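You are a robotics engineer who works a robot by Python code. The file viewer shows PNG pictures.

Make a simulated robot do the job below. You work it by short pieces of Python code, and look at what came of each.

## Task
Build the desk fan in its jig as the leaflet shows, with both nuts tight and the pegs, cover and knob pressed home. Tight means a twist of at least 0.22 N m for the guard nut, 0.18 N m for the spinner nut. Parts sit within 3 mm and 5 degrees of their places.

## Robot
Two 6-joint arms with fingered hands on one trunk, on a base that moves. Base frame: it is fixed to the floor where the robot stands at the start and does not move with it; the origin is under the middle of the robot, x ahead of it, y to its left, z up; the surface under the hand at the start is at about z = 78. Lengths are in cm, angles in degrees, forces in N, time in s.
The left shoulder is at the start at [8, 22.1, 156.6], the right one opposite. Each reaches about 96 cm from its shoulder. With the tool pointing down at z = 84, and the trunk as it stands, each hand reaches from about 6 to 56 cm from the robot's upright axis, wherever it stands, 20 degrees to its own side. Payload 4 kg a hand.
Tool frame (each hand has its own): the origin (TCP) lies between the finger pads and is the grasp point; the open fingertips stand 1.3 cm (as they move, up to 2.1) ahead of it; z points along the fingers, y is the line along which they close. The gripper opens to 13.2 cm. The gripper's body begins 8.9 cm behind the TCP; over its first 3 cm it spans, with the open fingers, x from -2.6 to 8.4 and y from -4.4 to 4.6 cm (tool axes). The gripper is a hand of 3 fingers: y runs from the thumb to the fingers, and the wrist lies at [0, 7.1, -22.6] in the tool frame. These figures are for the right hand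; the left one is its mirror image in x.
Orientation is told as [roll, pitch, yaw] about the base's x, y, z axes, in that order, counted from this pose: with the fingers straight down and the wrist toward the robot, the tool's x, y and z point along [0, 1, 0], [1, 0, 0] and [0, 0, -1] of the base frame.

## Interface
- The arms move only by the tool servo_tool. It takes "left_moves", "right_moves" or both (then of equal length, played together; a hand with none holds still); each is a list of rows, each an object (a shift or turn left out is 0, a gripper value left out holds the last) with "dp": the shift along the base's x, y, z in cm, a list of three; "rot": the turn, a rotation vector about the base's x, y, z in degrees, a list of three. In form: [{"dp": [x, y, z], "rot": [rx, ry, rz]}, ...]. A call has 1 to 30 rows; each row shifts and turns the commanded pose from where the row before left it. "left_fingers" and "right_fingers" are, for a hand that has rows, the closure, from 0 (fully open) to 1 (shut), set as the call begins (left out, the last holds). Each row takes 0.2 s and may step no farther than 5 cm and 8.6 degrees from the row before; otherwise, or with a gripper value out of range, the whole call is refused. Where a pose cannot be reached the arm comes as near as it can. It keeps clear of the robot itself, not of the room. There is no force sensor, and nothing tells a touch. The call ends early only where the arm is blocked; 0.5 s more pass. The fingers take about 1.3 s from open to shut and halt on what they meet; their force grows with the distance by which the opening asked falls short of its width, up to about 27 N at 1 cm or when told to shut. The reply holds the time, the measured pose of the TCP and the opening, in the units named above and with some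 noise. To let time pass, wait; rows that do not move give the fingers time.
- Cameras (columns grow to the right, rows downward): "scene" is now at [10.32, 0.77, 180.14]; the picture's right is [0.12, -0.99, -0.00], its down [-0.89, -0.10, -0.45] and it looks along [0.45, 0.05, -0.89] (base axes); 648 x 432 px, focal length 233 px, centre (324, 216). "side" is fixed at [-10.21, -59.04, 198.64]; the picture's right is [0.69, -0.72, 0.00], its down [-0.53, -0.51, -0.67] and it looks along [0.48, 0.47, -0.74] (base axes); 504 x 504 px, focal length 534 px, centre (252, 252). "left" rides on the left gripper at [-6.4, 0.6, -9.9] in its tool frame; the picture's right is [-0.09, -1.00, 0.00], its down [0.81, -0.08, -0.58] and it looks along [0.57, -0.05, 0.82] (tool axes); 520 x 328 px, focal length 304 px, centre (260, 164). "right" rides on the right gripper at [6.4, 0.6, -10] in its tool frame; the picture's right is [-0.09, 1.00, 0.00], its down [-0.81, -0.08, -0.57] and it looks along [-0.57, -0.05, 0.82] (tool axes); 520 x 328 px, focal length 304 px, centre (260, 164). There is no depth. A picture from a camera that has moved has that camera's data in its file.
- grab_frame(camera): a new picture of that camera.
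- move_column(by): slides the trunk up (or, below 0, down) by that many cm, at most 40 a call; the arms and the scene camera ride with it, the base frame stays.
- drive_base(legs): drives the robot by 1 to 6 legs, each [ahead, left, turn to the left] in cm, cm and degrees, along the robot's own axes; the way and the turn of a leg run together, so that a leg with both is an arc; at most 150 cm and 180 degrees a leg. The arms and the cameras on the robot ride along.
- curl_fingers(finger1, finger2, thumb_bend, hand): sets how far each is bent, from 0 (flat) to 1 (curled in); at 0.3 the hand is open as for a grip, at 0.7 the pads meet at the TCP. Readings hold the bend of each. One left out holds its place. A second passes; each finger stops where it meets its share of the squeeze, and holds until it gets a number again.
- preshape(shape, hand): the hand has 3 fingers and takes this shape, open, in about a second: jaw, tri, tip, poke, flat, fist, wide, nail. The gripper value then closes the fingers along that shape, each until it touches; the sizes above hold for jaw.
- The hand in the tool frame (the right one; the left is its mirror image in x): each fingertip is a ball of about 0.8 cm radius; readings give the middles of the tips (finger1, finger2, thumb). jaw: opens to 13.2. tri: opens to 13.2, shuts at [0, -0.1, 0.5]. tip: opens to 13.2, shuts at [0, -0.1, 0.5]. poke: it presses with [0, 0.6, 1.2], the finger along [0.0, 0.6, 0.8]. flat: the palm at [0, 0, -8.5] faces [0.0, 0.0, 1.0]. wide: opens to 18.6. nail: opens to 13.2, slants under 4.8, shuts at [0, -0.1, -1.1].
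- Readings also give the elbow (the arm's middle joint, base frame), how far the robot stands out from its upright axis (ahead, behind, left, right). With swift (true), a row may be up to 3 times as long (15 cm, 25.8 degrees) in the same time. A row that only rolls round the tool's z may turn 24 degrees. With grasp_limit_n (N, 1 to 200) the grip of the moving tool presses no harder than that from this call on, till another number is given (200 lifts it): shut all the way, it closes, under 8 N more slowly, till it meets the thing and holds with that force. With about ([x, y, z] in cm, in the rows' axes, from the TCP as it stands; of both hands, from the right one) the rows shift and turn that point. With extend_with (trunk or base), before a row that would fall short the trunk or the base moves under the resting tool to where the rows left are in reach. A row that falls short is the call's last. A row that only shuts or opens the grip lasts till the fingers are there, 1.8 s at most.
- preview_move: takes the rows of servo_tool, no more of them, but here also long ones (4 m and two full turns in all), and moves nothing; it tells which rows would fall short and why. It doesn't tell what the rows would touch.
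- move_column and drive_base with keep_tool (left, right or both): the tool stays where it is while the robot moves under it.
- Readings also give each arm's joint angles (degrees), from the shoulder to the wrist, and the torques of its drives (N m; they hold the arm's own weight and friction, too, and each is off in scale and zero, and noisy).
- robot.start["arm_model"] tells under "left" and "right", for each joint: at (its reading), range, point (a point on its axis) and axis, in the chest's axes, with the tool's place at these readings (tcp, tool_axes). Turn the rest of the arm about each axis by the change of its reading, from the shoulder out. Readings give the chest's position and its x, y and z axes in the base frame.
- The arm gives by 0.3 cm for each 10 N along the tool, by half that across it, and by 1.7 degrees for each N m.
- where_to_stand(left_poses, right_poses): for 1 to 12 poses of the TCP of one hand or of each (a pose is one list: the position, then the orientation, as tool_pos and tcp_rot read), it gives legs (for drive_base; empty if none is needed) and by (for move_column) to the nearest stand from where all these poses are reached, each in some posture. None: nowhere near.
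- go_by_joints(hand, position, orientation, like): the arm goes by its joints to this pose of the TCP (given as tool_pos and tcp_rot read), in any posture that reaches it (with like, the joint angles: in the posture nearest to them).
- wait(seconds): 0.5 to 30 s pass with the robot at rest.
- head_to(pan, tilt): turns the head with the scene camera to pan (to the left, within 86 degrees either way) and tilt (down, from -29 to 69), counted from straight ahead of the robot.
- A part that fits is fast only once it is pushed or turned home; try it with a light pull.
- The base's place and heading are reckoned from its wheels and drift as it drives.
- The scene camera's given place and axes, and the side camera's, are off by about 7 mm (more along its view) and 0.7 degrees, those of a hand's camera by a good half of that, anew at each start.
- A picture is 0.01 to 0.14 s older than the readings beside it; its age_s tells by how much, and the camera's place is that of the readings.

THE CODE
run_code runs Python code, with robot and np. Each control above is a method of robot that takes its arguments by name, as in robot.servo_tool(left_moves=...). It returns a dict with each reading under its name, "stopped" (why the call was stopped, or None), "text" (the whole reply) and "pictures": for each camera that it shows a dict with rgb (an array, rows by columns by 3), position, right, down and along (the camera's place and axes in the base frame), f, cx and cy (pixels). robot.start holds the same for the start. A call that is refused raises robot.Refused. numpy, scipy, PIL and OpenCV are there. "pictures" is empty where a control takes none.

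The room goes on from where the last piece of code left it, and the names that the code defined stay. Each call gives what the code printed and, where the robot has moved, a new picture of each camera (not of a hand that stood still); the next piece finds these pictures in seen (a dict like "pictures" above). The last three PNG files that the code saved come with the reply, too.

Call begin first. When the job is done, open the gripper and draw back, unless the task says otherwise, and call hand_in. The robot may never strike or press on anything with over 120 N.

Request:
begin()

```text
The code runs in /workdir/runs/start0.
t: 0.0
left_tool_pos: [72.92, 22.11, 103.54]
left_tcp_rot: [0.0, -28.6, 0.0]
left_opening: 13.18
left_shape: jaw
left_bend: [0.3, 0.3, 0.3]
left_fingertips: [[-1.14, 7.42, 0.52], [1.18, 7.34, 0.57], [0.04, -7.5, 0.35]]
left_joint angles: [0.0, 36.6, 0.0, 56.7, 0.0, -104.6, 0.0]
left_joint torques: [0.89, 18.76, 0.81, 8.57, -0.08, 0.01, 0.14]
left_elbow: [33.24, 22.04, 128.9]
right_tool_pos: [63.06, -25.73, 98.49]
right_tcp_rot: [-0.1, 0.2, -0.1]
right_opening: 13.16
right_shape: jaw
right_bend: [0.3, 0.3, 0.3]
right_fingertips: [[1.29, 7.38, 0.44], [-1.31, 7.46, 0.44], [0.03, -7.42, 0.41]]
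right_joint angles: [3.3, 45.9, 0.0, 30.4, -2.4, -116.1, -3.6]
right_joint torques: [-0.05, 20.83, -0.06, 7.23, 0.08, -0.62, 0.09]
right_elbow: [37.09, -23.94, 133.15]
trunk travel left (down, up): [-81.8, 2.2]
robot x, y, heading: [-0.12, -0.11, -0.2]
stands out: [80.7, 29.0, 29.2, 29.8]
chest position: [0.52, 0.01, 156.57]
chest axes: [[1.0, 0.0, -0.0038], [0.0, 1.0, 0.0001], [0.0038, -0.0001, 1.0]]
head pan, tilt: [6.7, 63.0]
at 0 s; pictures: scene, right, left, side
```

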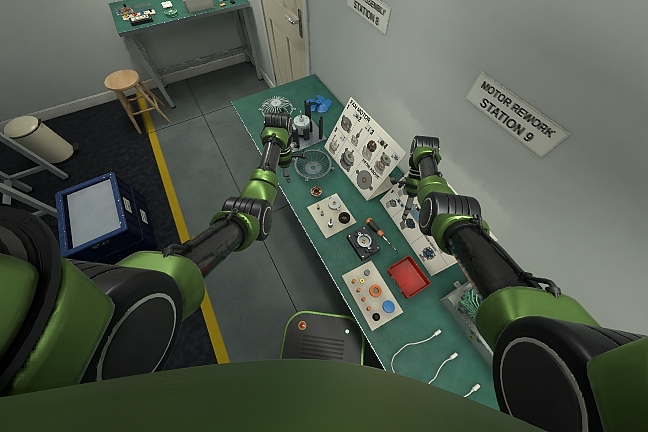

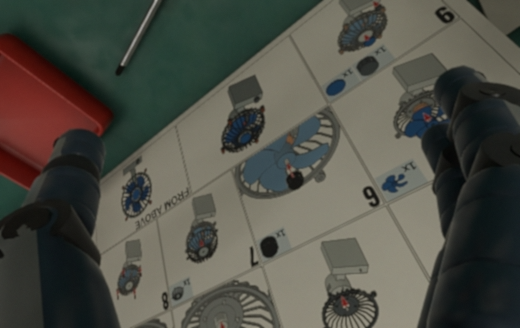

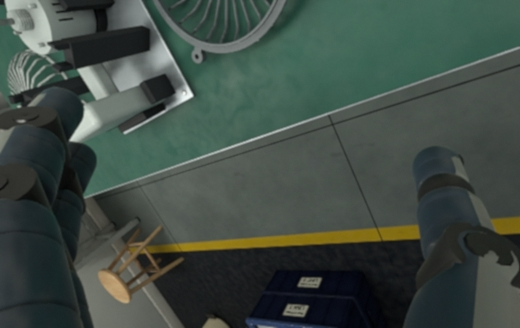

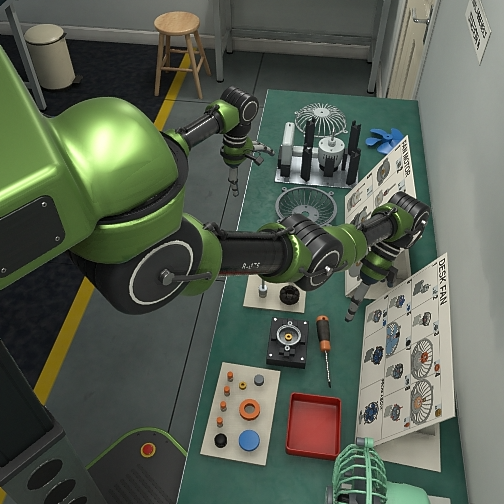

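```python
from PIL import Image
import numpy as np, json
S=robot.start
print(S.keys())
print(S['text'] if 'text' in S else '')
print(json.dumps(S['arm_model'],default=str)[:3000])
def save(rgb,name,box=None,k=2):
    im=Image.fromarray(np.asarray(rgb).astype(np.uint8))
    if box: im=im.crop(box)
    im=im.resize((int(im.width*k),int(im.height*k)),Image.LANCZOS)
    im.save(name)
P=S['pictures']
for c in P: print(c,{k:(np.round(v,3).tolist() if k!='rgb' else v.shape) for k,v in P[c].items()})
save(P['scene']['rgb'],'a.png',(220,60,520,400),4)
save(P['side']['rgb'],'b.png',(180,80,480,504),3)
save(P['right']['rgb'],'c.png',None,2.5)
```

```text
dict_keys(['stopped', 'text', 't', 'left_tool_pos', 'left_tcp_rot', 'left_opening', 'left_shape', 'left_bend', 'left_fingertips', 'left_joint angles', 'left_joint torques', 'left_elbow', 'right_tool_pos', 'right_tcp_rot', 'right_opening', 'right_shape', 'right_bend', 'right_fingertips', 'right_joint angles', 'right_joint torques', 'right_elbow', 'trunk travel left (down, up)', 'robot x, y, heading', 'stands out', 'chest position', 'chest axes', 'head pan, tilt', 'pictures', 'arm_model'])
t: 0.0
left_tool_pos: [72.92, 22.11, 103.54]
left_tcp_rot: [0.0, -28.6, 0.0]
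left_opening: 13.18
left_shape: jaw
left_bend: [0.3, 0.3, 0.3]
left_fingertips: [[-1.14, 7.42, 0.52], [1.18, 7.34, 0.57], [0.04, -7.5, 0.35]]
left_joint angles: [0.0, 36.6, 0.0, 56.7, 0.0, -104.6, 0.0]
left_joint torques: [0.89, 18.76, 0.81, 8.57, -0.08, 0.01, 0.14]
left_elbow: [33.24, 22.04, 128.9]
right_tool_pos: [63.06, -25.73, 98.49]
right_tcp_rot: [-0.1, 0.2, -0.1]
right_opening: 13.16
right_shape: jaw
right_bend: [0.3, 0.3, 0.3]
right_fingertips: [[1.29, 7.38, 0.44], [-1.31, 7.46, 0.44], [0.03, -7.42, 0.41]]
right_joint angles: [3.3, 45.9, 0.0, 30.4, -2.4, -116.1, -3.6]
right_joint torques: [-0.05, 20.83, -0.06, 7.23, 0.08, -0.62, 0.09]
right_elbow: [37.09, -23.94, 133.15]
trunk travel left (down, up): [-81.8, 2.2]
robot x, y, heading: [-0.12, -0.11, -0.2]
stands out: [80.7, 29.0, 29.2, 29.8]
chest position: [0.52, 0.01, 156.57]
chest axes: [[1.0, 0.0, -0.0038], [0.0, 1.0, 0.0001], [0.0038, -0.0001, 1.0]]
head pan, tilt: [6.7, 63.0]
{"left": {"at": [0.0, 36.62, 0.0, 56.75, 0.0, -104.57, 0.0], "range": [[-107.0, 107.0], [-66.0, 124.0], [0.0, 0.0], [2.0, 147.0], [-164.0, 164.0], [-115.0, 115.0], [-172.0, 172.0]], "point": [[7.37, 22.1, 10.4], [7.41, 22.1, 0.04], [14.16, 22.1, -8.96], [32.93, 22.1, -27.7], [44.09, 22.1, -30.8], [67.3, 22.1, -29.34], [65.97, 22.1, -36.22]], "axis": [[-0.0038, 0.0001, 1.0], [0.0, -1.0, 0.0001], [0.0, 0.0, 0.0], [0.0, -1.0, 0.0001], [-0.998, 0.0, -0.0626], [0.0, -1.0, 0.0001], [0.1906, 0.0001, 0.9817]], "slides": [false, false, false, false, false, false, false], "tcp": [72.06, 22.09, -52.5], "tool_axes": [[0.0, 1.0, -0.0001], [0.8745, 0.0, 0.485], [0.485, -0.0001, -0.8745]]}, "right": {"at": [3.32, 45.86, 0.0, 30.41, -2.36, -116.07, -3.59], "range": [[-107.0, 107.0], [-66.0, 124.0], [0.0, 0.0], [2.0, 147.0], [-164.0, 164.0], [-115.0, 115.0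], [-172.0, 172.0]], "point": [[7.37, -22.07, 10.41], [7.41, -22.07, 0.04], [15.5, -22.54, -7.76], [37.0, -23.78, -23.24], [46.74, -24.34, -29.49], [69.32, -25.65, -34.92], [64.85, -25.65, -40.31]], "axis": [[0.0038, -0.0001, -1.0], [-0.0579, -0.9983, -0.0001], [0.0, 0.0, 0.0], [-0.0579, -0.9983, -0.0001], [0.9707, -0.0562, -0.2337], [-0.0482, -0.998, 0.04], [-0.6381, 0.0, -0.77]], "slides": [false, false, false, false, false, false, false], "tcp": [62.38, -25.65, -57.52], "tool_axes": [[0.0, 1.0, -0.0001], [1.0, 0.0, 0.0061], [0.0061, -0.0001, -1.0]]}}
scene {'position': [10.32, 0.77, 180.14], 'right': [0.117, -0.993, -0.0], 'down': [-0.886, -0.104, -0.451], 'along': [0.448, 0.053, -0.892], 'f': 233.4, 'cx': 324.0, 'cy': 216.0, 'age_s': 0.091, 'rgb': (432, 648, 3)}
right {'position': [63.76, -19.37, 108.55], 'right': [0.996, -0.093, -0.002], 'down': [-0.075, -0.814, 0.575], 'along': [-0.055, -0.573, -0.818], 'f': 304.5, 'cx': 260.0, 'cy': 164.0, 'age_s': 0.079, 'rgb': (328, 520, 3)}
left {'position': [68.59, 15.7, 112.54], 'right': [-0.874, -0.093, -0.477], 'down': [-0.342, 0.814, 0.469], 'along': [0.345, 0.573, -0.744], 'f': 304.5, 'cx': 260.0, 'cy': 164.0, 'age_s': 0.079, 'rgb': (328, 520, 3)}
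side {'position': [-10.21, -59.04, 198.64], 'right': [0.695, -0.719, 0.0], 'down': [-0.532, -0.514, -0.673], 'along': [0.484, 0.468, -0.74], 'f': 534.2, 'cx': 252.0, 'cy': 252.0, 'age_s': 0.092, 'rgb': (504, 504, 3)}
at 0 s; pictures: a.png, b.png, c.png
```

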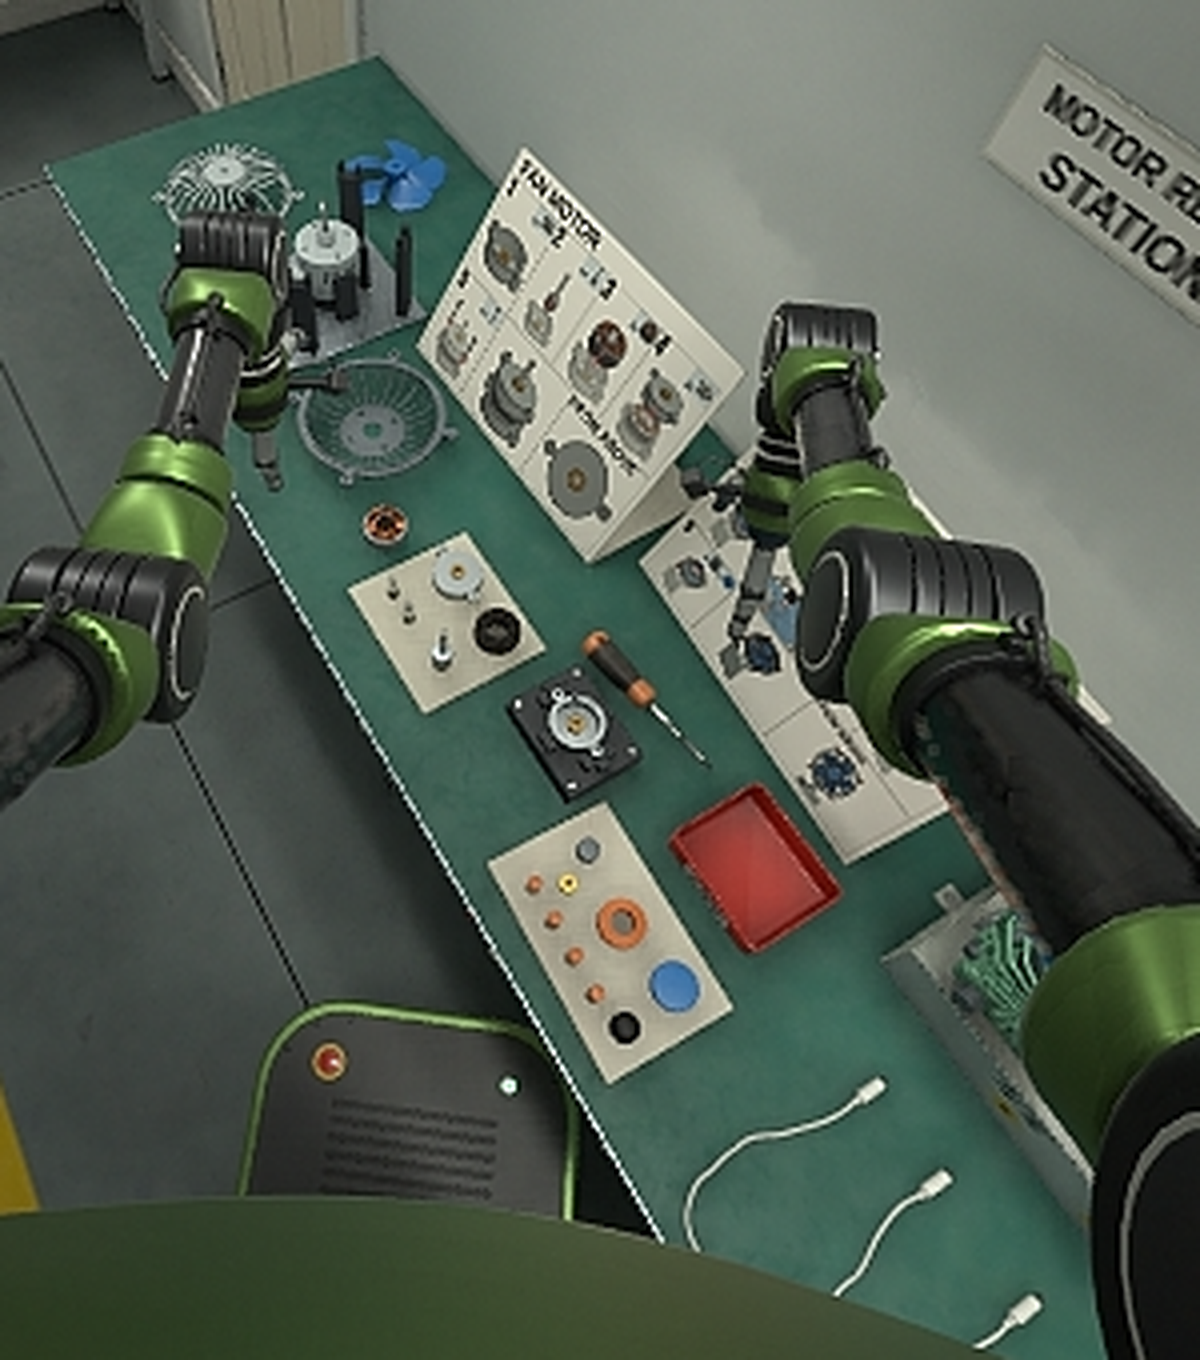

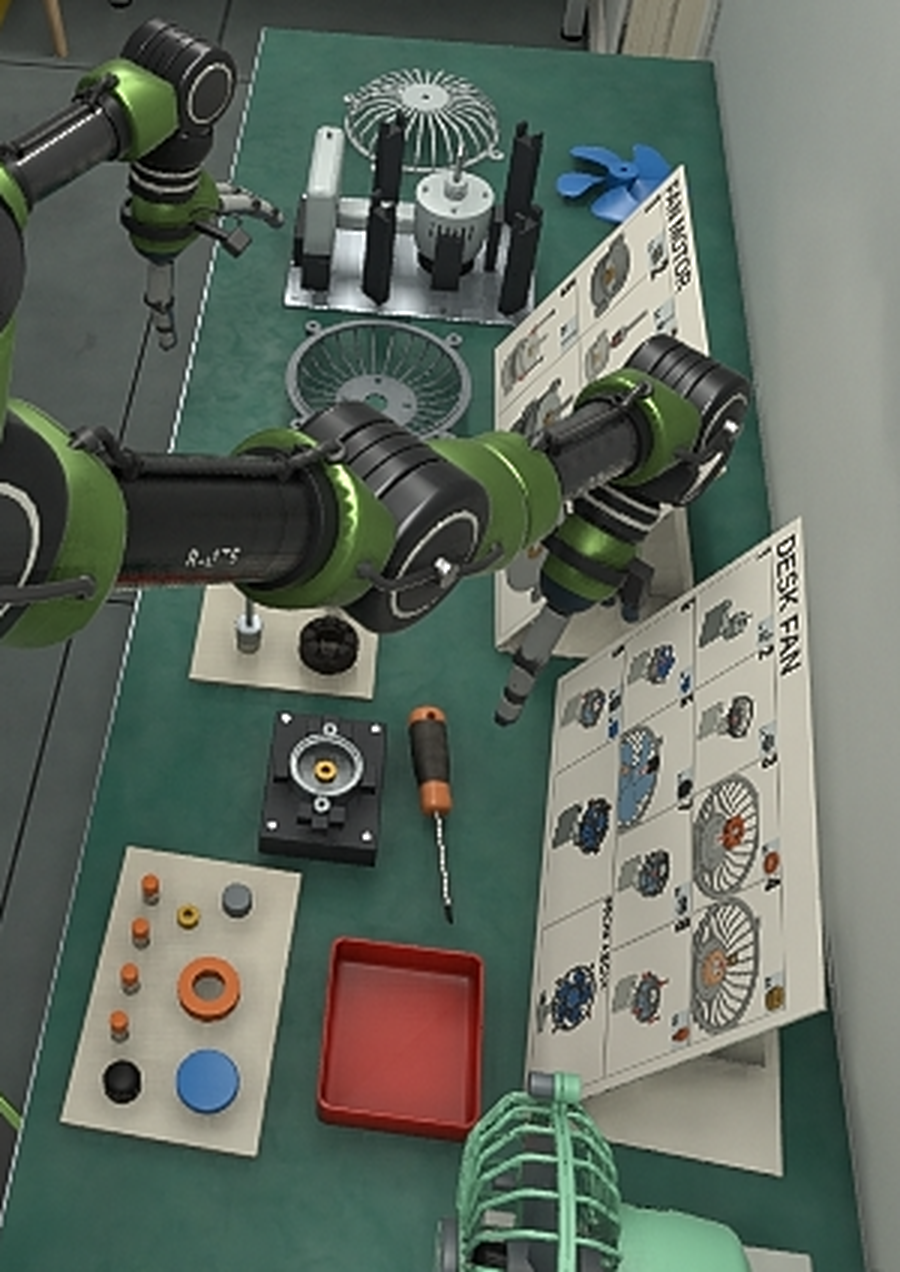

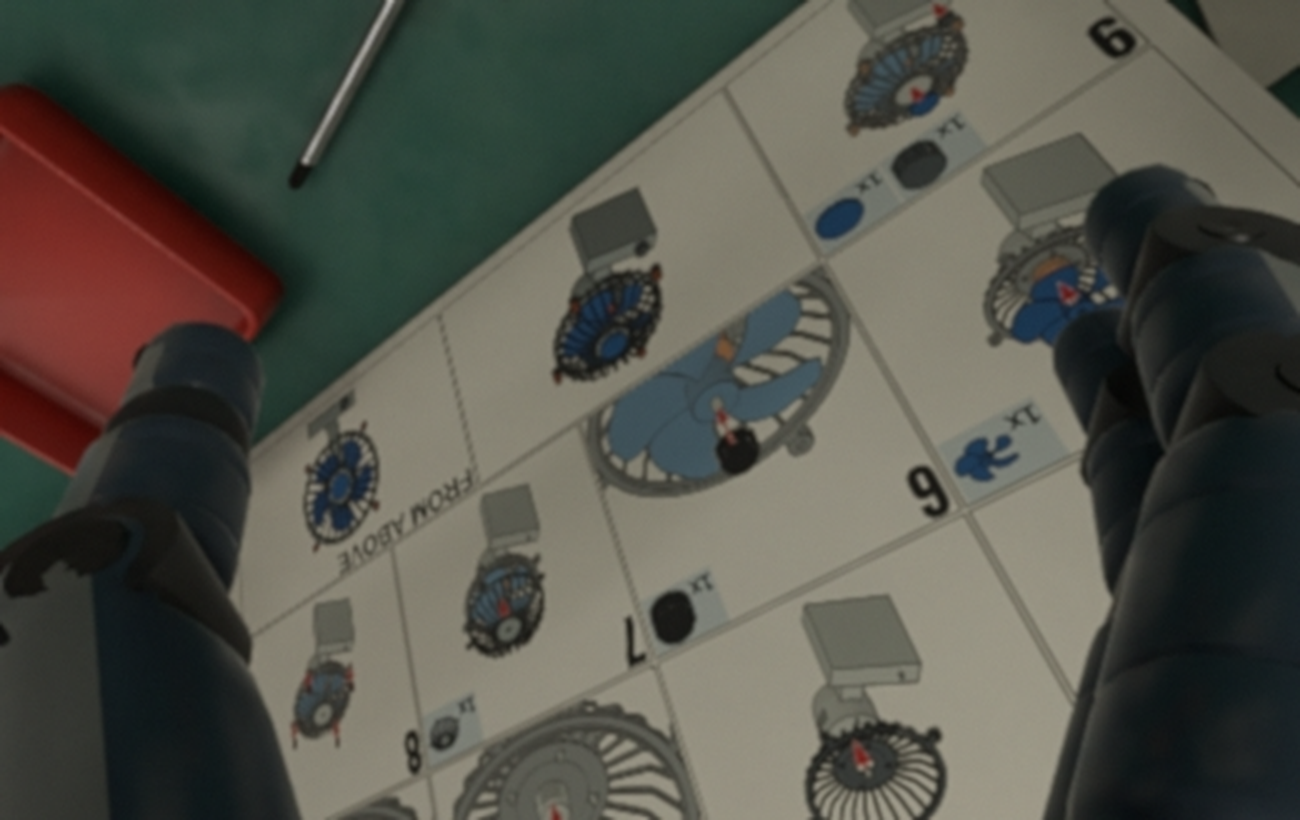

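```python
import numpy as np, cv2, time
from scipy.spatial.transform import Rotation as Rot
np.set_printoptions(precision=2,suppress=True,linewidth=160)
R0=np.array([[0,1,0],[1,0,0],[0,0,-1]],float).T
def rpy2R(r): return Rot.from_euler('xyz',r,degrees=True).as_matrix()@R0
def R2rpy(R): return Rot.from_matrix(R@R0.T).as_euler('xyz',degrees=True)
def ray(p,u,v):
    d=np.array(p['along'])+np.array(p['right'])*(u-p['cx'])/p['f']+np.array(p['down'])*(v-p['cy'])/p['f']
    return np.array(p['position'],float),d/np.linalg.norm(d)
def onz(p,u,v,z):
    o,d=ray(p,u,v); return o+d*(z-o[2])/d[2]
def proj(p,X):
    X=np.asarray(X,float)-np.array(p['position'])
    a=X@np.array(p['along'])
    return np.stack([p['cx']+p['f']*(X@np.array(p['right']))/a,p['cy']+p['f']*(X@np.array(p['down']))/a],-1)
def tri(obs):
    A=np.zeros((3,3));b=np.zeros(3)
    for p,u,v in obs:
        o,d=ray(p,u,v);M=np.eye(3)-np.outer(d,d);A+=M;b+=M@o
    X=np.linalg.solve(A,b)
    return X,[np.round(proj(p,X)-[u,v],1).tolist() for p,u,v in obs]
sc=P['scene'];sd=P['side']
def a2(u,v): return (220+u/4,60+v/4)
def b2(u,v): return (180+u/3,80+v/3)
for n,a,b in [('corner far-left',(45,168),(264,28)),('corner far-right',(380,57),(712,62)),('mat c1',(487,862),(128,847)),('mat c2',(606,803),(301,874)),('mat c3',(733,1008),(257,1156)),('mat c4',(611,1084),(62,1120)),
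  ('blue cover',(675,985),(208,1078)),('guard nut',(621,922),(209,985)),('shaft top',(323,205),(459,158)),('front guard hub',(225,170),(426,96)),('rear guard hub',(373,430),(378,403)),('blade',(399,172),(625,171)),
  ('leaf BL',(640,565),(558,680)),('leaf BR',(848,863),(527,1095)),('leaf TR',(1112,720),(826,1011)),('mleaf TL',(524,147),(682,165)),('mleaf BL',(416,348),(495,350)),('mleaf BR',(590,563),(497,648))]:
    X,e=tri([(sc,*a2(*a)),(sd,*b2(*b))]); print(n,X,e)
print(onz(sc,*a2(665,1240),78),onz(sc,*a2(45,168),78))
```

```text
corner far-left [142.21  79.23  75.16] [[-0.1, -1.5], [-1.0, 2.0]]
corner far-right [176.3   26.89  76.85] [[-0.0, -1.7], [-1.1, 2.5]]
mat c1 [34.42 -4.41 79.26] [[0.8, -2.1], [-3.3, 2.1]]
mat c2 [ 42.37 -16.87  79.72] [[0.8, -2.3], [-3.4, 2.5]]
mat c3 [ 22.82 -30.03  79.77] [[0.9, -2.6], [-4.2, 2.6]]
mat c4 [ 14.52 -17.96  80.55] [[1.0, -2.7], [-4.4, 2.3]]
blue cover [ 24.06 -23.87  81.46] [[0.9, -2.5], [-4.0, 2.4]]
guard nut [ 29.63 -18.55  80.84] [[0.9, -2.4], [-3.8, 2.4]]
shaft top [117.1   26.18  92.25] [[0.0, -0.6], [-0.4, 0.9]]
front guard hub [137.24  46.16  81.31] [[-0.0, -1.4], [-1.0, 2.0]]
rear guard hub [92.27 16.28 77.27] [[0.3, -1.7], [-1.9, 2.3]]
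blade [142.49  19.03  79.94] [[0.1, -2.2], [-1.7, 3.1]]
leaf BL [ 73.87 -20.41  79.06] [[0.6, -2.1], [-2.8, 2.9]]
leaf BR [ 38.61 -41.89  82.3 ] [[1.2, -3.6], [-5.7, 4.3]]
leaf TR [ 46.67 -55.48 104.97] [[0.7, -2.0], [-2.9, 2.8]]
mleaf TL [116.7   -0.2  104.04] [[0.1, -1.6], [-1.2, 2.3]]
mleaf BL [107.68  12.12  77.53] [[0.3, -1.7], [-1.8, 2.4]]
mleaf BR [ 73.22 -14.1   79.01] [[0.5, -1.7], [-2.3, 2.3]]
[  1.27 -23.29  78.  ] [137.21  76.59  78.  ]
at 0 s; pictures: none, as the robot has not moved
```

```python
t0=time.time()
r=robot.grab_frame(camera='right'); print(r.keys()); print(r['text']); print(time.time()-t0)
print([m for m in dir(robot) if not m.startswith('_')])
AM=S['arm_model']
def fk(hand,q):
    m=AM[hand]; R=np.eye(3); t=np.zeros(3)
    pts=[]
    for i in range(7):
        a=np.array(m['axis'][i],float); p=np.array(m['point'][i],float)
        pts.append(R@p+t)
        if np.linalg.norm(a)<0.5: continue
        a/=np.linalg.norm(a)
        Ri=Rot.from_rotvec(a*np.radians(q[i]-m['at'][i])).as_matrix()
        t=t+R@(p-Ri@p); R=R@Ri
    return R@np.array(m['tcp'])+t, R@np.array(m['tool_axes']).T, np.array(pts)
for h in ['left','right']:
    p,R,pts=fk(h,S[h+'_joint angles']); 
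    print(p,R, np.array(AM[h]['tool_axes'])@np.array(AM[h]['axis'][6]), np.array(AM[h]['tool_axes'])@(pts[6]-p), np.array(AM[h]['tool_axes'])@(pts[5]-p))
```

```text
dict_keys(['stopped', 'text', 'taken', 'pictures'])
taken
0.6791999340057373
['Refused', 'start']
[ 72.01  22.09 -52.56] [[-0.    0.88  0.48]
 [ 1.   -0.   -0.  ]
 [-0.    0.48 -0.88]] [ 0.    0.64 -0.77] [  0.01   2.6  -17.19] [  0.01   7.11 -22.55]
[ 62.4  -25.65 -57.48] [[-0.    1.    0.01]
 [ 1.    0.   -0.  ]
 [-0.    0.01 -1.  ]] [ 0.   -0.64  0.77] [  0.01   2.58 -17.19] [  0.02   7.08 -22.56]
at 0 s; pictures: none, as the robot has not moved
```

```python
lib=r'''
import numpy as np, cv2, time, pickle
from PIL import Image, ImageDraw
from scipy.spatial.transform import Rotation as Rot
from scipy.optimize import least_squares
def rv(v): return Rot.from_rotvec(np.radians(np.asarray(v,float))).as_matrix()
def Rz(a): return rv([0,0,a])
def lg(R): return np.degrees(Rot.from_matrix(R).as_rotvec())
def upd(r):
    global st
    if 'left_tool_pos' in r: st=r
    LOG.append({k:v for k,v in r.items() if k not in('pictures','text')})
    if r.get('stopped'): print('STOPPED:',r['stopped'])
    return r
def pose(h,s=None):
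    s=s or st
    return np.array(s[h+'_tool_pos'],float),rpy2R(s[h+'_tcp_rot'])
def show(h=None):
    for k in ([h] if h else ['left','right']):
        print(k,'pos',st[k+'_tool_pos'],'rot',st[k+'_tcp_rot'],'open',st[k+'_opening'],'q',st[k+'_joint angles'],'tq',st[k+'_joint torques'])
    print('t',st['t'],'base',st['robot x, y, heading'],'chest',st['chest position'])
def chest(s=None):
    s=s or st
    return np.array(s['chest position'],float),np.array(s['chest axes'],float).T
def mkrows(p0,Ra,wps,ds=3.0,da=7.0):
    rows=[]
    for p1,Rb in wps:
        p1=np.asarray(p1,float); d=p1-p0; w=lg(Rb@Ra.T)
        n=max(1,int(np.ceil(max(np.linalg.norm(d)/ds,np.linalg.norm(w)/da)-1e-6)))
        rows+=[{'dp':(d/n).tolist(),'rot':(w/n).tolist()} for _ in range(n)]
        p0,Ra=p1,Rb
    return rows
def ik(h,p,R,q0,ch=None):
    cp,cR=ch or chest()
    pl=cR.T@(np.asarray(p)-cp); Rl=cR.T@R
    idx=[0,1,3,4,5,6]; rg=np.array(AM[h]['range'])[idx]
    def f(x):
        q=np.zeros(7);q[idx]=x
        a,b,_=fk(h,q)
        return np.r_[a-pl,lg(b@Rl.T)*0.3]
    x0=np.clip(np.array(q0,float)[idx],rg[:,0]+.01,rg[:,1]-.01)
    s=least_squares(f,x0,bounds=(rg[:,0],rg[:,1]),max_nfev=60,xtol=1e-5,ftol=1e-6)
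    q=np.zeros(7);q[idx]=s.x
    return q,np.linalg.norm(s.fun)
'''
LOG=[]; st=S
exec(lib)
pl,Rl=pose('left');pr,Rr=pose('right')
rowsL=mkrows(pl,Rl,[(pl+[-4,0,10],Rl),([45,26,118],rpy2R([0,-35,0]))])
rowsR=mkrows(pr,Rr,[(pr+[-5,2,6],rpy2R([0,-12,0])),([42,-22,118],rpy2R([0,-35,0]))])
n=max(len(rowsL),len(rowsR))
rowsL+=[{}]*(n-len(rowsL));rowsR+=[{}]*(n-len(rowsR))
z={'dp':[0,0,0]}
rowsL=[r or z for r in rowsL];rowsR=[r or z for r in rowsR]
r=robot.preview_move(left_moves=rowsL,right_moves=rowsR);print(r['text'])
```

```text
left hand would fall short: row 3, 4, 5, 6, 7, 8, 9, 10, 11, 12, 13 (row 3: joint 5 at its end (1 is at the shoulder); short by 2.5 cm and 0.0 degrees; no clear posture reaches the last pose from here; it does with the tool turned by [17.0, -21.0, 12.0] degrees about the base axes; with extend_with the robot looks for a place from which the rows are in reach)
right hand would fall short: row 1, 2, 3, 4, 5, 6, 7, 8, 9, 10, 11 (row 1: joint 5 at its end (1 is at the shoulder); short by 2.7 cm and 4.0 degrees; no clear posture reaches the last pose from here; it does with the tool turned by [17.0, -21.0, 12.0] degrees about the base axes; with extend_with the robot looks for a place from which the rows are in reach)
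left fingertips at the last pose, as now bent (base frame): [[51.1, 24.8, 122.0], [51.1, 27.2, 122.0], [38.8, 26.0, 113.5]]
right fingertips at the last pose, as now bent (base frame): [[48.1, -20.7, 122.1], [48.1, -23.1, 122.1], [35.9, -21.9, 113.6]]
at 0 s; pictures: scene, side
```

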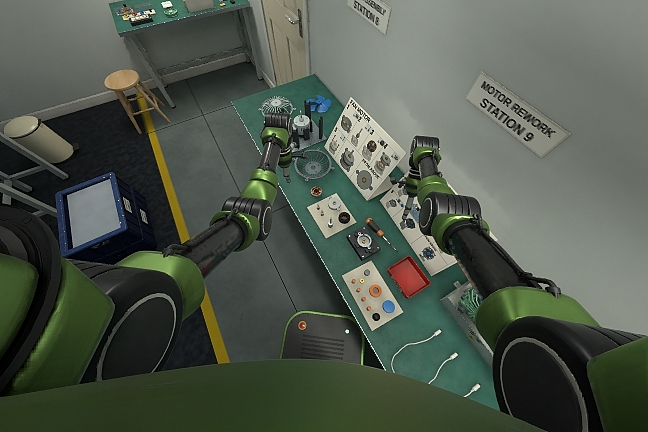

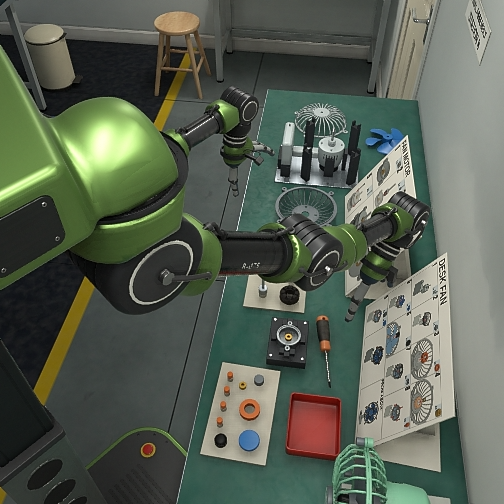

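```python
def ik_an(h,p,R,ch=None):
    """all analytic-ish solutions by multi-start"""
    sols=[]
    for q0 in ([0,30,0,60,0,-90,0],[0,30,0,60,60,-90,-90],[0,30,0,60,-60,-90,90],[0,30,0,60,60,-90,90],[0,30,0,60,-60,-90,-90],[0,30,0,60,140,80,0],[0,30,0,60,-140,80,0],[0,30,0,60,140,80,90],[0,30,0,60,-140,80,-90]):
        q,e=ik(h,p,R,q0,ch)
        if e<0.05 and not any(np.abs(q-s).max()<2 for s in sols): sols.append(q)
    return sols
ch0=(np.array([0.5,0,156.6]),np.eye(3))
for h,p in [('right',[55,-22,95]),('right',[55,0,95]),('right',[45,-10,95]),('right',[45,-10,110]),('right',[45,-10,80])]:
    print(h,p)
    for yaw in range(-180,180,30):
        print('  ',yaw,[np.round(q).astype(int).tolist() for q in ik_an(h,p,rpy2R([0,0,yaw]),ch0)])
```

```text
right [55, -22, 95]
   -180 []
   -150 [[5, 4, 0, 88, 25, -61, 139], [5, 4, 0, 88, -155, 61, -41]]
   -120 [[8, 9, 0, 83, 38, -78, 108], [8, 9, 0, 83, -142, 78, -72]]
   -90 [[8, 15, 0, 75, 40, -95, 83], [9, 15, 0, 75, -140, 95, -97]]
   -60 [[7, 21, 0, 66, 33, -110, 58], [7, 21, 0, 66, -147, 110, -122]]
   -30 []
   0 []
   30 []
   60 [[-7, 21, 0, 66, -33, -110, -58], [-7, 21, 0, 66, 147, 110, 122]]
   90 [[-9, 15, 0, 75, -40, -95, -83], [-9, 15, 0, 75, 140, 95, 97]]
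   120 [[-8, 9, 0, 83, -38, -78, -108], [-8, 9, 0, 83, 142, 78, 72]]
   150 [[-5, 4, 0, 88, -25, -61, -139], [-5, 4, 0, 88, 155, 61, 41]]
right [55, 0, 95]
   -180 [[-29, 12, 0, 79, -22, -57, -145], [-29, 12, 0, 79, 158, 57, 35]]
   -150 []
   -120 [[-20, 13, 0, 78, 28, -61, 133], [-20, 13, 0, 78, -152, 61, -47]]
   -90 [[-18, 18, 0, 70, 39, -78, 103], [-18, 18, 0, 70, -141, 78, -77]]
   -60 [[-18, 25, 0, 60, 39, -94, 77], [-18, 25, 0, 60, -141, 94, -103]]
   -30 [[-19, 32, 0, 48, 31, -107, 51], [-19, 32, 0, 48, -149, 107, -129]]
   0 [[-22, 38, 0, 37, 15, -113, 23]]
   30 [[-26, 40, 0, 34, -3, -114, -5]]
   60 [[-29, 36, 0, 41, -21, -112, -33], [-29, 36, 0, 41, 159, 112, 147]]
   90 [[-32, 30, 0, 52, -34, -103, -60], [-32, 30, 0, 52, 146, 103, 120]]
   120 [[-33, 23, 0, 64, -40, -89, -85], [-33, 23, 0, 64, 140, 89, 95]]
   150 [[-32, 16, 0, 73, -37, -72, -112], [-32, 16, 0, 73, 143, 72, 68]]
right [45, -10, 95]
   -180 [[-22, -9, 0, 103, -17, -57, -154], [-22, -9, 0, 103, 163, 57, 26]]
   -150 [[-15, -9, 0, 103, 11, -55, 162]]
   -120 [[-10, -6, 0, 100, 32, -69, 125], [-10, -6, 0, 100, -148, 69, -55]]
   -90 [[-8, -1, 0, 95, 40, -88, 98], [-8, -1, 0, 95, -140, 88, -82]]
   -60 [[-8, 4, 0, 89, 38, -106, 75], [-8, 4, 0, 89, -142, 106, -105]]
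   -30 []
   0 []
   30 []
   60 []
   90 [[-27, 5, 0, 87, -37, -109, -70], [-27, 5, 0, 87, 143, 109, 110]]
   120 [[-29, 0, 0, 94, -40, -92, -93], [-29, 0, 0, 94, 140, 92, 87]]
   150 [[-27, -6, 0, 99, -34, -73, -119], [-27, -6, 0, 99, 146, 73, 61]]
right [45, -10, 110]
   -180 [[-22, -5, 0, 124, -14, -82, -161]]
   -150 [[-15, -5, 0, 125, 9, -81, 167]]
   -120 [[-10, -2, 0, 122, 30, -91, 138], [-10, -2, 0, 122, -150, 91, -42]]
   -90 [[-8, 3, 0, 116, 42, -107, 115], [-8, 3, 0, 116, -138, 107, -65]]
   -60 []
   -30 []
   0 []
   30 []
   60 []
   90 []
   120 [[-29, 4, 0, 115, -43, -111, -110], [-29, 4, 0, 115, 137, 111, 70]]
   150 [[-27, -1, 0, 121, -33, -94, -133], [-27, -1, 0, 121, 147, 94, 47]]
right [45, -10, 80]
   -180 [[-22, -3, 0, 70, -26, -33, -140], [-22, -3, 0, 70, 154, 33, 40]]
   -150 [[-16, -3, 0, 71, 19, -30, 152], [-15, -3, 0, 71, -161, 30, -28]]
   -120 [[-10, 0, 0, 67, 42, -47, 107], [-10, 0, 0, 67, -138, 48, -73]]
   -90 [[-8, 6, 0, 61, 44, -67, 80], [-8, 6, 0, 61, -136, 67, -100]]
   -60 [[-8, 12, 0, 51, 37, -83, 57], [-8, 12, 0, 51, -143, 83, -123]]
   -30 [[-11, 19, 0, 41, 25, -93, 35], [-11, 19, 0, 42, -155, 93, -145]]
   0 [[-15, 24, 0, 33, 10, -97, 13]]
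   30 [[-20, 25, 0, 32, -6, -97, -9]]
   60 [[-24, 20, 0, 40, -22, -94, -31], [-24, 20, 0, 40, 158, 94, 149]]
   90 [[-27, 14, 0, 49, -35, -86, -53], [-27, 14, 0, 49, 145, 86, 127]]
   120 [[-29, 7, 0, 59, -43, -71, -75], [-29, 7, 0, 59, 137, 71, 105]]
   150 [[-27, 1, 0, 66, -43, -52, -100], [-27, 1, 0, 66, 137, 52, 80]]
at 0 s; pictures: none, as the robot has not moved
```

```python
lib2=r'''
def chk(h,wps,q0=None,p0=None,Ra=None,ch=None,verbose=False):
    q=np.array(q0 if q0 is not None else st[h+'_joint angles'],float)
    if p0 is None: p0,Ra=pose(h)
    rows=mkrows(p0,Ra,wps); p=np.array(p0,float);R=Ra.copy(); worst=0; out=[]
    rg=np.array(AM[h]['range']); mm=99
    for r in rows:
        p=p+r['dp'];R=rv(r['rot'])@R
        q,e=ik(h,p,R,q,ch); worst=max(worst,e); out.append(q)
        m=np.minimum(q-rg[:,0],rg[:,1]-q); m[2]=99; mm=min(mm,m.min())
        if verbose: print(p,np.round(q),round(e,2))
    return round(worst,2),round(mm,1),np.round(q)
'''
exec(lib2)
def T(yaw,tilt=0,az=0):
    """tool down at yaw, then fingers tilted toward azimuth az by tilt"""
    ax=np.array([np.sin(np.radians(az)),-np.cos(np.radians(az)),0])
    return rv(ax*tilt)@rpy2R([0,0,yaw])
wR=[([61,-24.5,99],T(0,12)),([54,-22,103],T(30,32)),([50,-22,110],T(90,25)),([48,-24,116],T(100,25))]
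wL=[([66,24,105],T(-20,36)),([55,26,110],T(-80,30)),([48,26,116],T(-100,25))]
print(chk('right',wR,verbose=True));print(chk('left',wL,verbose=True))
```

```text
[ 62.03 -25.12  98.75] [   3.   41.    0.   39.   -2. -115.   -3.] 1.41
[ 61.  -24.5  99. ] [   3.   27.    0.   64.   -1. -115.   -3.] 1.76
[ 59.83 -24.08  99.67] [   1.   21.    0.   74.   -5. -115.   -7.] 1.81
[ 58.67 -23.67 100.33] [   0.   17.    0.   82.   -8. -115.  -11.] 1.53
[ 57.5  -23.25 101.  ] [  -1.   13.    0.   88.  -12. -115.  -15.] 1.06
[ 56.33 -22.83 101.67] [  -3.   10.    0.   94.  -15. -115.  -19.] 0.46
[ 55.17 -22.42 102.33] [  -4.    7.    0.   99.  -17. -114.  -22.] 0.0
[ 54. -22. 103.] [  -5.    3.    0.  104.  -20. -111.  -26.] 0.0
[ 53.56 -22.   103.78] [  -6.    2.    0.  105.  -23. -111.  -32.] 0.0
[ 53.11 -22.   104.56] [  -7.    2.    0.  107.  -27. -111.  -39.] 0.0
[ 52.67 -22.   105.33] [  -8.    1.    0.  109.  -31. -110.  -45.] 0.0
[ 52.22 -22.   106.11] [  -9.    0.    0.  111.  -34. -109.  -52.] 0.0
[ 51.78 -22.   106.89] [  -9.   -1.    0.  113.  -37. -107.  -58.] 0.0
[ 51.33 -22.   107.67] [ -10.   -2.    0.  115.  -39. -105.  -64.] 0.0
[ 50.89 -22.   108.44] [ -11.   -2.    0.  116.  -42. -103.  -70.] 0.0
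[ 50.44 -22.   109.22] [ -12.   -3.    0.  118.  -43. -101.  -76.] 0.0
[ 50. -22. 110.] [-12.  -4.   0. 120. -45. -98. -82.] 0.0
[ 49.33 -22.67 112.  ] [-12.  -5.   0. 124. -45. -98. -88.] 0.0
[ 48.67 -23.33 114.  ] [-11.  -6.   0. 128. -45. -98. -93.] 0.0
[ 48. -24. 116.] [-10.  -6.   0. 132. -45. -97. -99.] 0.0
(np.float64(1.81), np.float64(0.0), array([-10.,  -6.,   0., 132., -45., -97., -99.]))
[ 71.19  22.58 103.91] [  -0.   33.    0.   63.   -3. -105.   -4.] 0.0
[ 69.46  23.05 104.27] [  -0.   28.    0.   71.   -7. -106.   -9.] 0.0
[ 67.73  23.53 104.63] [  -1.   24.    0.   78.  -10. -107.  -14.] 0.0
[ 66.  24. 105.] [  -1.   20.    0.   85.  -13. -106.  -19.] 0.0
[ 64.78  24.22 105.56] [  -1.   18.    0.   88.  -17. -107.  -25.] 0.0
[ 63.56  24.44 106.11] [  -2.   16.    0.   91.  -21. -107.  -32.] 0.0
[ 62.33  24.67 106.67] [  -2.   14.    0.   95.  -25. -107.  -38.] 0.0
[ 61.11  24.89 107.22] [  -3.   12.    0.   98.  -28. -106.  -45.] 0.0
[ 59.89  25.11 107.78] [  -3.   10.    0.  101.  -32. -104.  -51.] 0.0
[ 58.67  25.33 108.33] [  -4.    8.    0.  105.  -35. -103.  -58.] 0.0
[ 57.44  25.56 108.89] [  -4.    5.    0.  108.  -37. -101.  -64.] 0.0
[ 56.22  25.78 109.44] [ -4.   3.   0. 111. -39. -98. -70.] 0.0
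[ 55.  26. 110.] [ -5.   1.   0. 114. -41. -95. -76.] 0.0
[ 53.25  26.   111.5 ] [ -5.  -1.   0. 119. -42. -95. -82.] 0.0
[ 51.5  26.  113. ] [ -5.  -3.   0. 123. -42. -95. -88.] 0.0
[ 49.75  26.   114.5 ] [ -6.  -5.   0. 128. -43. -95. -95.] 0.0
[ 48.  26. 116.] [  -6.   -6.    0.  132.  -43.  -95. -101.] 0.0
(np.float64(0.0), np.float64(8.1), array([  -6.,   -6.,    0.,  132.,  -43.,  -95., -101.]))
at 0 s; pictures: none, as the robot has not moved
```

```python
lib3=r'''
CMD={}
def play(L=None,Rr=None,**kw):
    """L,Rr: lists of rows"""
    n=max(len(L or []),len(Rr or []))
    z={'dp':[0,0,0]}
    if L is not None: L=L+[z]*(n-len(L))
    if Rr is not None: Rr=Rr+[z]*(n-len(Rr))
    r=None
    for i in range(0,n,30):
        a=dict(kw)
        if L is not None: a['left_moves']=L[i:i+30]
        if Rr is not None: a['right_moves']=Rr[i:i+30]
        r=upd(robot.servo_tool(**a))
        if r.get('stopped'): break
    return r
def err(h,p,R):
    a,b=pose(h); return np.asarray(p)-a, lg(R@b.T)
'''
exec(lib3)
wR=[([62.5,-25,100],T(0,14)),([56,-22,103],T(30,34)),([50,-22,110],T(90,25)),([48,-24,116],T(100,25))]
print(chk('right',wR))
r=play(mkrows(*pose('left'),wL),mkrows(*pose('right'),wR))
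print(r['text']); print(err('left',*wL[-1]),err('right',*wR[-1]))
```

```text
(np.float64(1.55), np.float64(0.0), array([-10.,  -6.,   0., 132., -45., -97., -99.]))
t: 1.7
left_tool_pos: [70.97, 22.56, 103.96]
left_tcp_rot: [2.9, -30.4, -5.5]
left_opening: 13.18
left_shape: jaw
left_bend: [0.3, 0.3, 0.3]
left_fingertips: [[-1.14, 7.42, 0.52], [1.18, 7.34, 0.57], [0.04, -7.5, 0.35]]
left_joint angles: [-0.2, 31.4, 0.0, 66.1, -3.2, -106.8, -4.3]
left_joint torques: [1.22, 18.04, 0.96, 8.79, -0.16, 0.06, 0.14]
left_elbow: [30.64, 21.9, 126.88]
right_tool_pos: [63.1, -25.7, 98.51]
right_tcp_rot: [0.1, -0.2, -0.1]
right_opening: 13.16
right_shape: jaw
right_bend: [0.3, 0.3, 0.3]
right_fingertips: [[1.29, 7.38, 0.44], [-1.31, 7.46, 0.44], [0.03, -7.42, 0.41]]
right_joint angles: [3.3, 45.4, 0.0, 31.3, -2.3, -116.2, -3.6]
right_joint torques: [-0.28, 21.09, -0.04, 7.14, 0.09, -0.59, 0.13]
right_elbow: [37.64, -23.65, 133.08]
right hand out of reach, approached as far as the arm can: row 1 (row 1: joint 5 at its end (1 is at the shoulder); short by 0.6 cm and 4.0 degrees)
left joints allow a turn about the tool's z of: [170.0, -180.0]
right joints allow a turn about the tool's z of: [170.0, -170.0]
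trunk travel left (down, up): [-81.8, 2.2]
robot x, y, heading: [-0.12, -0.11, -0.2]
stands out: [78.9, 29.0, 29.3, 29.8]
chest position: [0.5, 0.02, 156.57]
chest axes: [[1.0, 0.0, -0.0037], [0.0, 1.0, 0.0001], [0.0037, -0.0001, 1.0]]
head pan, tilt: [6.7, 63.0]
(array([-22.97,   3.44,  12.04]), array([ 44.31,   4.28, -84.36])) (array([-15.1 ,   1.7 ,  17.49]), array([-22.04, -18.2 ,  98.27]))
at 2 s; pictures: scene, left, side
```

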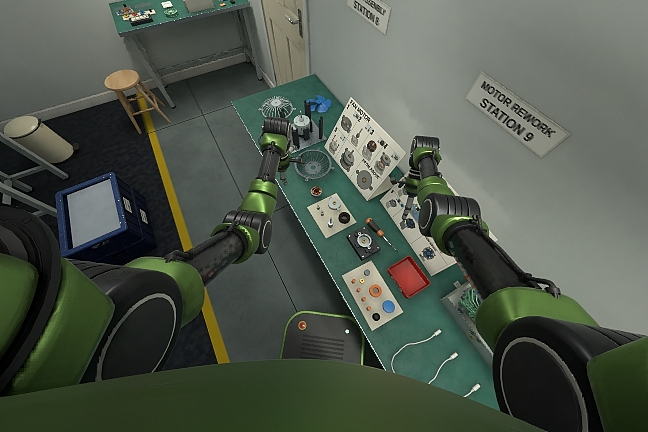

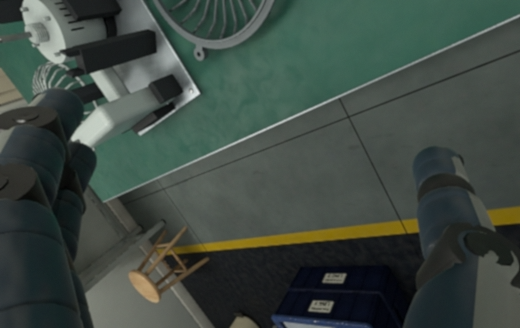

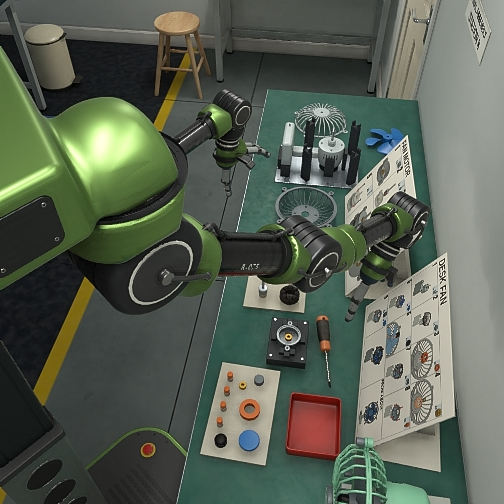

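```python
r=upd(robot.drive_base(legs=[[-20,0,0]]))
print(r['text'])
```

```text
t: 4.1
left_tool_pos: [51.07, 22.56, 103.96]
left_tcp_rot: [2.9, -30.1, -5.5]
left_opening: 13.18
left_shape: jaw
left_bend: [0.3, 0.3, 0.3]
left_fingertips: [[-1.14, 7.42, 0.52], [1.18, 7.34, 0.57], [0.04, -7.5, 0.35]]
left_joint angles: [-0.2, 31.5, 0.0, 65.8, -3.2, -106.7, -4.3]
left_joint torques: [1.21, 17.96, 0.45, 9.24, -0.21, -0.02, 0.11]
left_elbow: [10.86, 22.24, 126.45]
right_tool_pos: [42.94, -25.47, 98.44]
right_tcp_rot: [0.1, 0.0, -0.1]
right_opening: 13.16
right_shape: jaw
right_bend: [0.3, 0.3, 0.3]
right_fingertips: [[1.29, 7.38, 0.44], [-1.31, 7.46, 0.44], [0.03, -7.42, 0.41]]
right_joint angles: [3.4, 46.0, 0.0, 30.2, -2.3, -115.8, -3.6]
right_joint torques: [-0.09, 20.43, 0.13, 7.52, 0.03, -0.76, 0.12]
right_elbow: [17.45, -23.69, 133.02]
trunk travel left (down, up): [-81.8, 2.2]
robot x, y, heading: [-19.82, 0.05, -0.1]
stands out: [79.0, 29.0, 29.3, 29.8]
chest position: [-19.44, 0.25, 156.6]
chest axes: [[1.0, -0.0008, -0.0041], [0.0008, 1.0, 0.0001], [0.0041, -0.0001, 1.0]]
head pan, tilt: [6.7, 63.0]
at 4 s; pictures: scene, right, left, side
```

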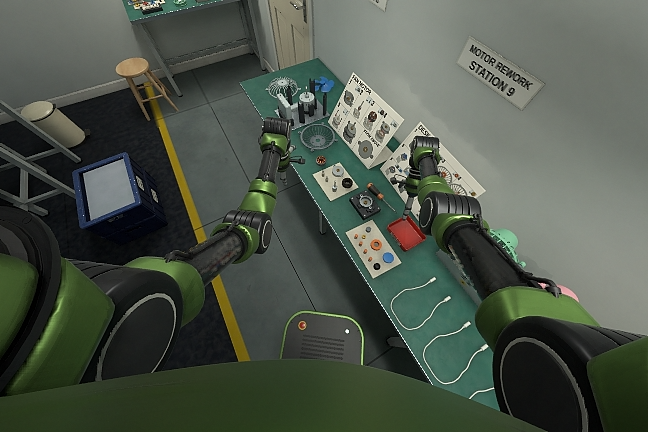

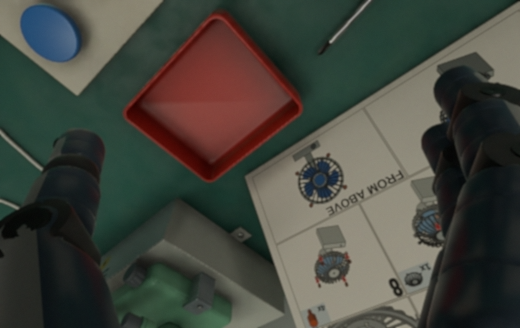

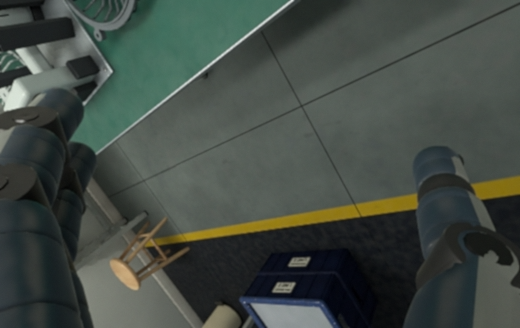

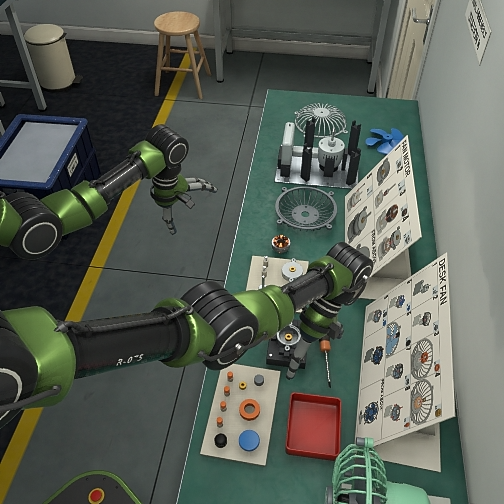

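```python
lib4=r'''
def fkw(h,q,ch=None):
    cp,cR=ch or chest(); p,R,pts=fk(h,q)
    return cp+cR@p,cR@R,cp+pts@cR.T
def jwps(h,qs,q0=None,step=5):
    q0=np.array(q0 if q0 is not None else st[h+'_joint angles'],float); out=[]
    for q1 in qs:
        q1=np.array(q1,float); n=max(1,int(np.ceil(np.abs(q1-q0).max()/step)))
        for i in range(1,n+1):
            p,R,_=fkw(h,q0+(q1-q0)*i/n); out.append((p,R))
        q0=q1
    return out
UB=np.array([np.cos(np.radians(36.3)),np.sin(np.radians(36.3)),0]); NB=np.array([UB[1],-UB[0],0])
def un(p): p=np.asarray(p); return np.array([p@UB,p@NB,p[2]])
def W(u,n,z): return UB*u+NB*n+np.array([0,0,z])
'''
exec(lib4)
wR=jwps('right',[[0,36,0,48,-4,-104,-6],[-5,10,0,98,-30,-95,-45],[-10,-6,0,125,-45,-90,-95]])
wL=jwps('left',[[-6,-6,0,125,-45,-90,-95]])
for p,R in wR[::2]: print(un(p),R[:,2])
print(un(wL[-1][0]))
```

```text
[20.87 46.14 98.16] [ 0.09 -0.   -1.  ]
[23.72 46.4  97.5 ] [ 0.26 -0.   -0.97]
[25.33 46.49 97.94] [ 0.39  0.01 -0.92]
[25.47 46.4  99.18] [ 0.47  0.02 -0.88]
[ 25.07  45.99 100.93] [ 0.54  0.04 -0.84]
[ 24.1   45.31 103.14] [ 0.59  0.05 -0.81]
[ 22.57  44.42 105.78] [ 0.63  0.05 -0.77]
[ 20.86  43.04 107.67] [ 0.64  0.06 -0.77]
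[ 19.15  41.35 108.55] [ 0.6   0.08 -0.8 ]
[ 17.07  39.84 109.54] [ 0.56  0.08 -0.83]
[ 14.67  38.52 110.66] [ 0.51  0.06 -0.86]
[ 11.98  37.42 111.96] [ 0.46  0.02 -0.89]
[ 40.29  -3.86 112.69]
at 4 s; pictures: none, as the robot has not moved
```

```python
r=play(mkrows(*pose('left'),wL,4.5,8),mkrows(*pose('right'),wR,4.5,8))
print(r['text']); print(err('left',*wL[-1]),err('right',*wR[-1]))
```

```text
t: 10.1
left_tool_pos: [29.96, 27.08, 112.79]
left_tcp_rot: [25.5, 5.8, -97.2]
left_opening: 13.18
left_shape: jaw
left_bend: [0.3, 0.3, 0.3]
left_fingertips: [[-1.14, 7.42, 0.52], [1.18, 7.34, 0.57], [0.04, -7.5, 0.35]]
left_joint angles: [-5.4, -6.4, 0.0, 125.9, -44.4, -89.9, -95.6]
left_joint torques: [0.72, 6.39, 0.34, 9.03, -0.65, 0.55, 0.12]
left_elbow: [-12.67, 22.19, 118.87]
right_tool_pos: [30.4, -23.85, 112.96]
right_tcp_rot: [-25.5, 6.1, 101.1]
right_opening: 13.16
right_shape: jaw
right_bend: [0.3, 0.3, 0.3]
right_fingertips: [[1.29, 7.38, 0.44], [-1.31, 7.46, 0.44], [0.03, -7.42, 0.41]]
right_joint angles: [-9.8, -6.1, 0.0, 125.9, -44.8, -90.4, -95.7]
right_joint torques: [-0.15, 6.57, -0.38, 8.35, -0.38, 0.36, 0.16]
right_elbow: [-12.3, -22.3, 119.07]
left joints allow a turn about the tool's z of: [70.0, -30.0]
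right joints allow a turn about the tool's z of: [30.0, -70.0]
trunk travel left (down, up): [-81.8, 2.2]
robot x, y, heading: [-19.8, 0.05, -0.1]
stands out: [53.3, 29.0, 35.7, 32.5]
chest position: [-19.92, 0.22, 156.53]
chest axes: [[1.0, -0.0008, -0.0014], [0.0008, 1.0, 0.0], [0.0014, 0.0, 1.0]]
head pan, tilt: [6.7, 63.0]
(array([ 0.23, -0.12, -0.1 ]), array([ 0.32, -0.08,  0.16])) (array([-0.03,  0.3 , -0.27]), array([-0.02, -0.06, -0.15]))
at 10 s; pictures: scene, right, left, side
```

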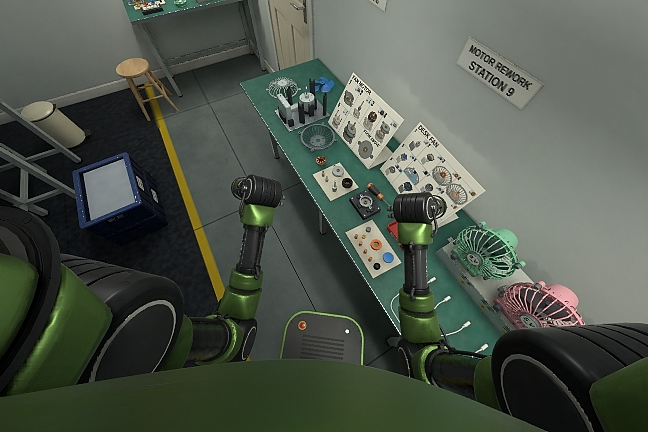

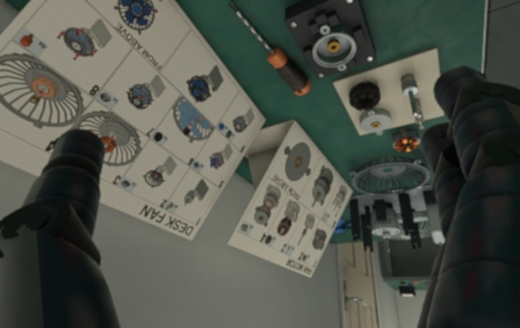

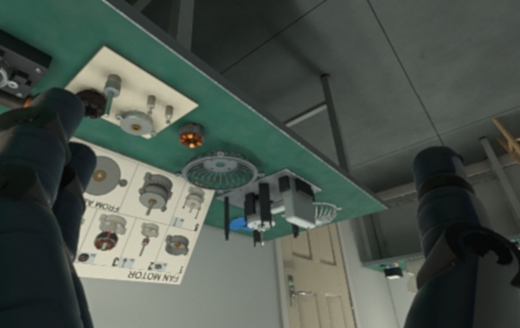

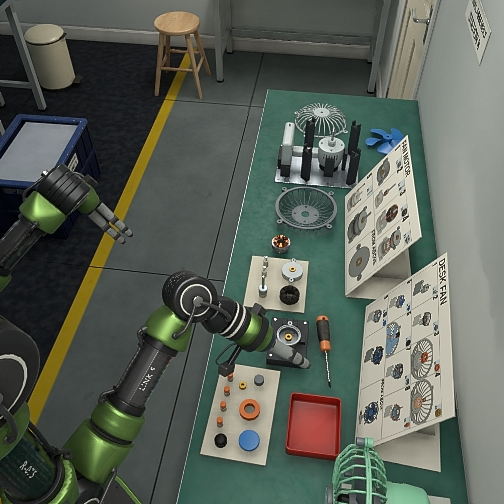

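```python
sc=seen['scene']
for n,uv in [('leg mid',(322,233)),('leg far',(276,158)),('leg near',(388,344))]:
    print(n,un(onz(sc,*uv,0)))
for z in (20,30,40): print(z,onz(sc,322,311,z),onz(sc,283,345,z),onz(sc,363,345,z))
print(un(onz(sc,241,83,78)),un(onz(sc,317,59,78)),un(onz(sc,400,331,78)))
save(sc['rgb'],'a.png',(240,120,460,400),4)
```

```text
leg mid [58.98 29.18  0.  ]
leg far [151.6   29.04   0.  ]
leg near [-33.95  28.09   0.  ]
20 [ 3.04  3.79 20.  ] [-18.53  24.79  20.  ] [-12.95 -22.96  20.  ]
30 [ 2.22  3.61 30.  ] [-18.01  23.3   30.  ] [-12.78 -21.47  30.  ]
40 [ 1.39  3.43 40.  ] [-17.49  21.81  40.  ] [-12.61 -19.98  40.  ]
[155.59  20.03  78.  ] [154.39  79.37  78.  ] [-21.28  19.78  78.  ]
at 10 s; pictures: a.png
```

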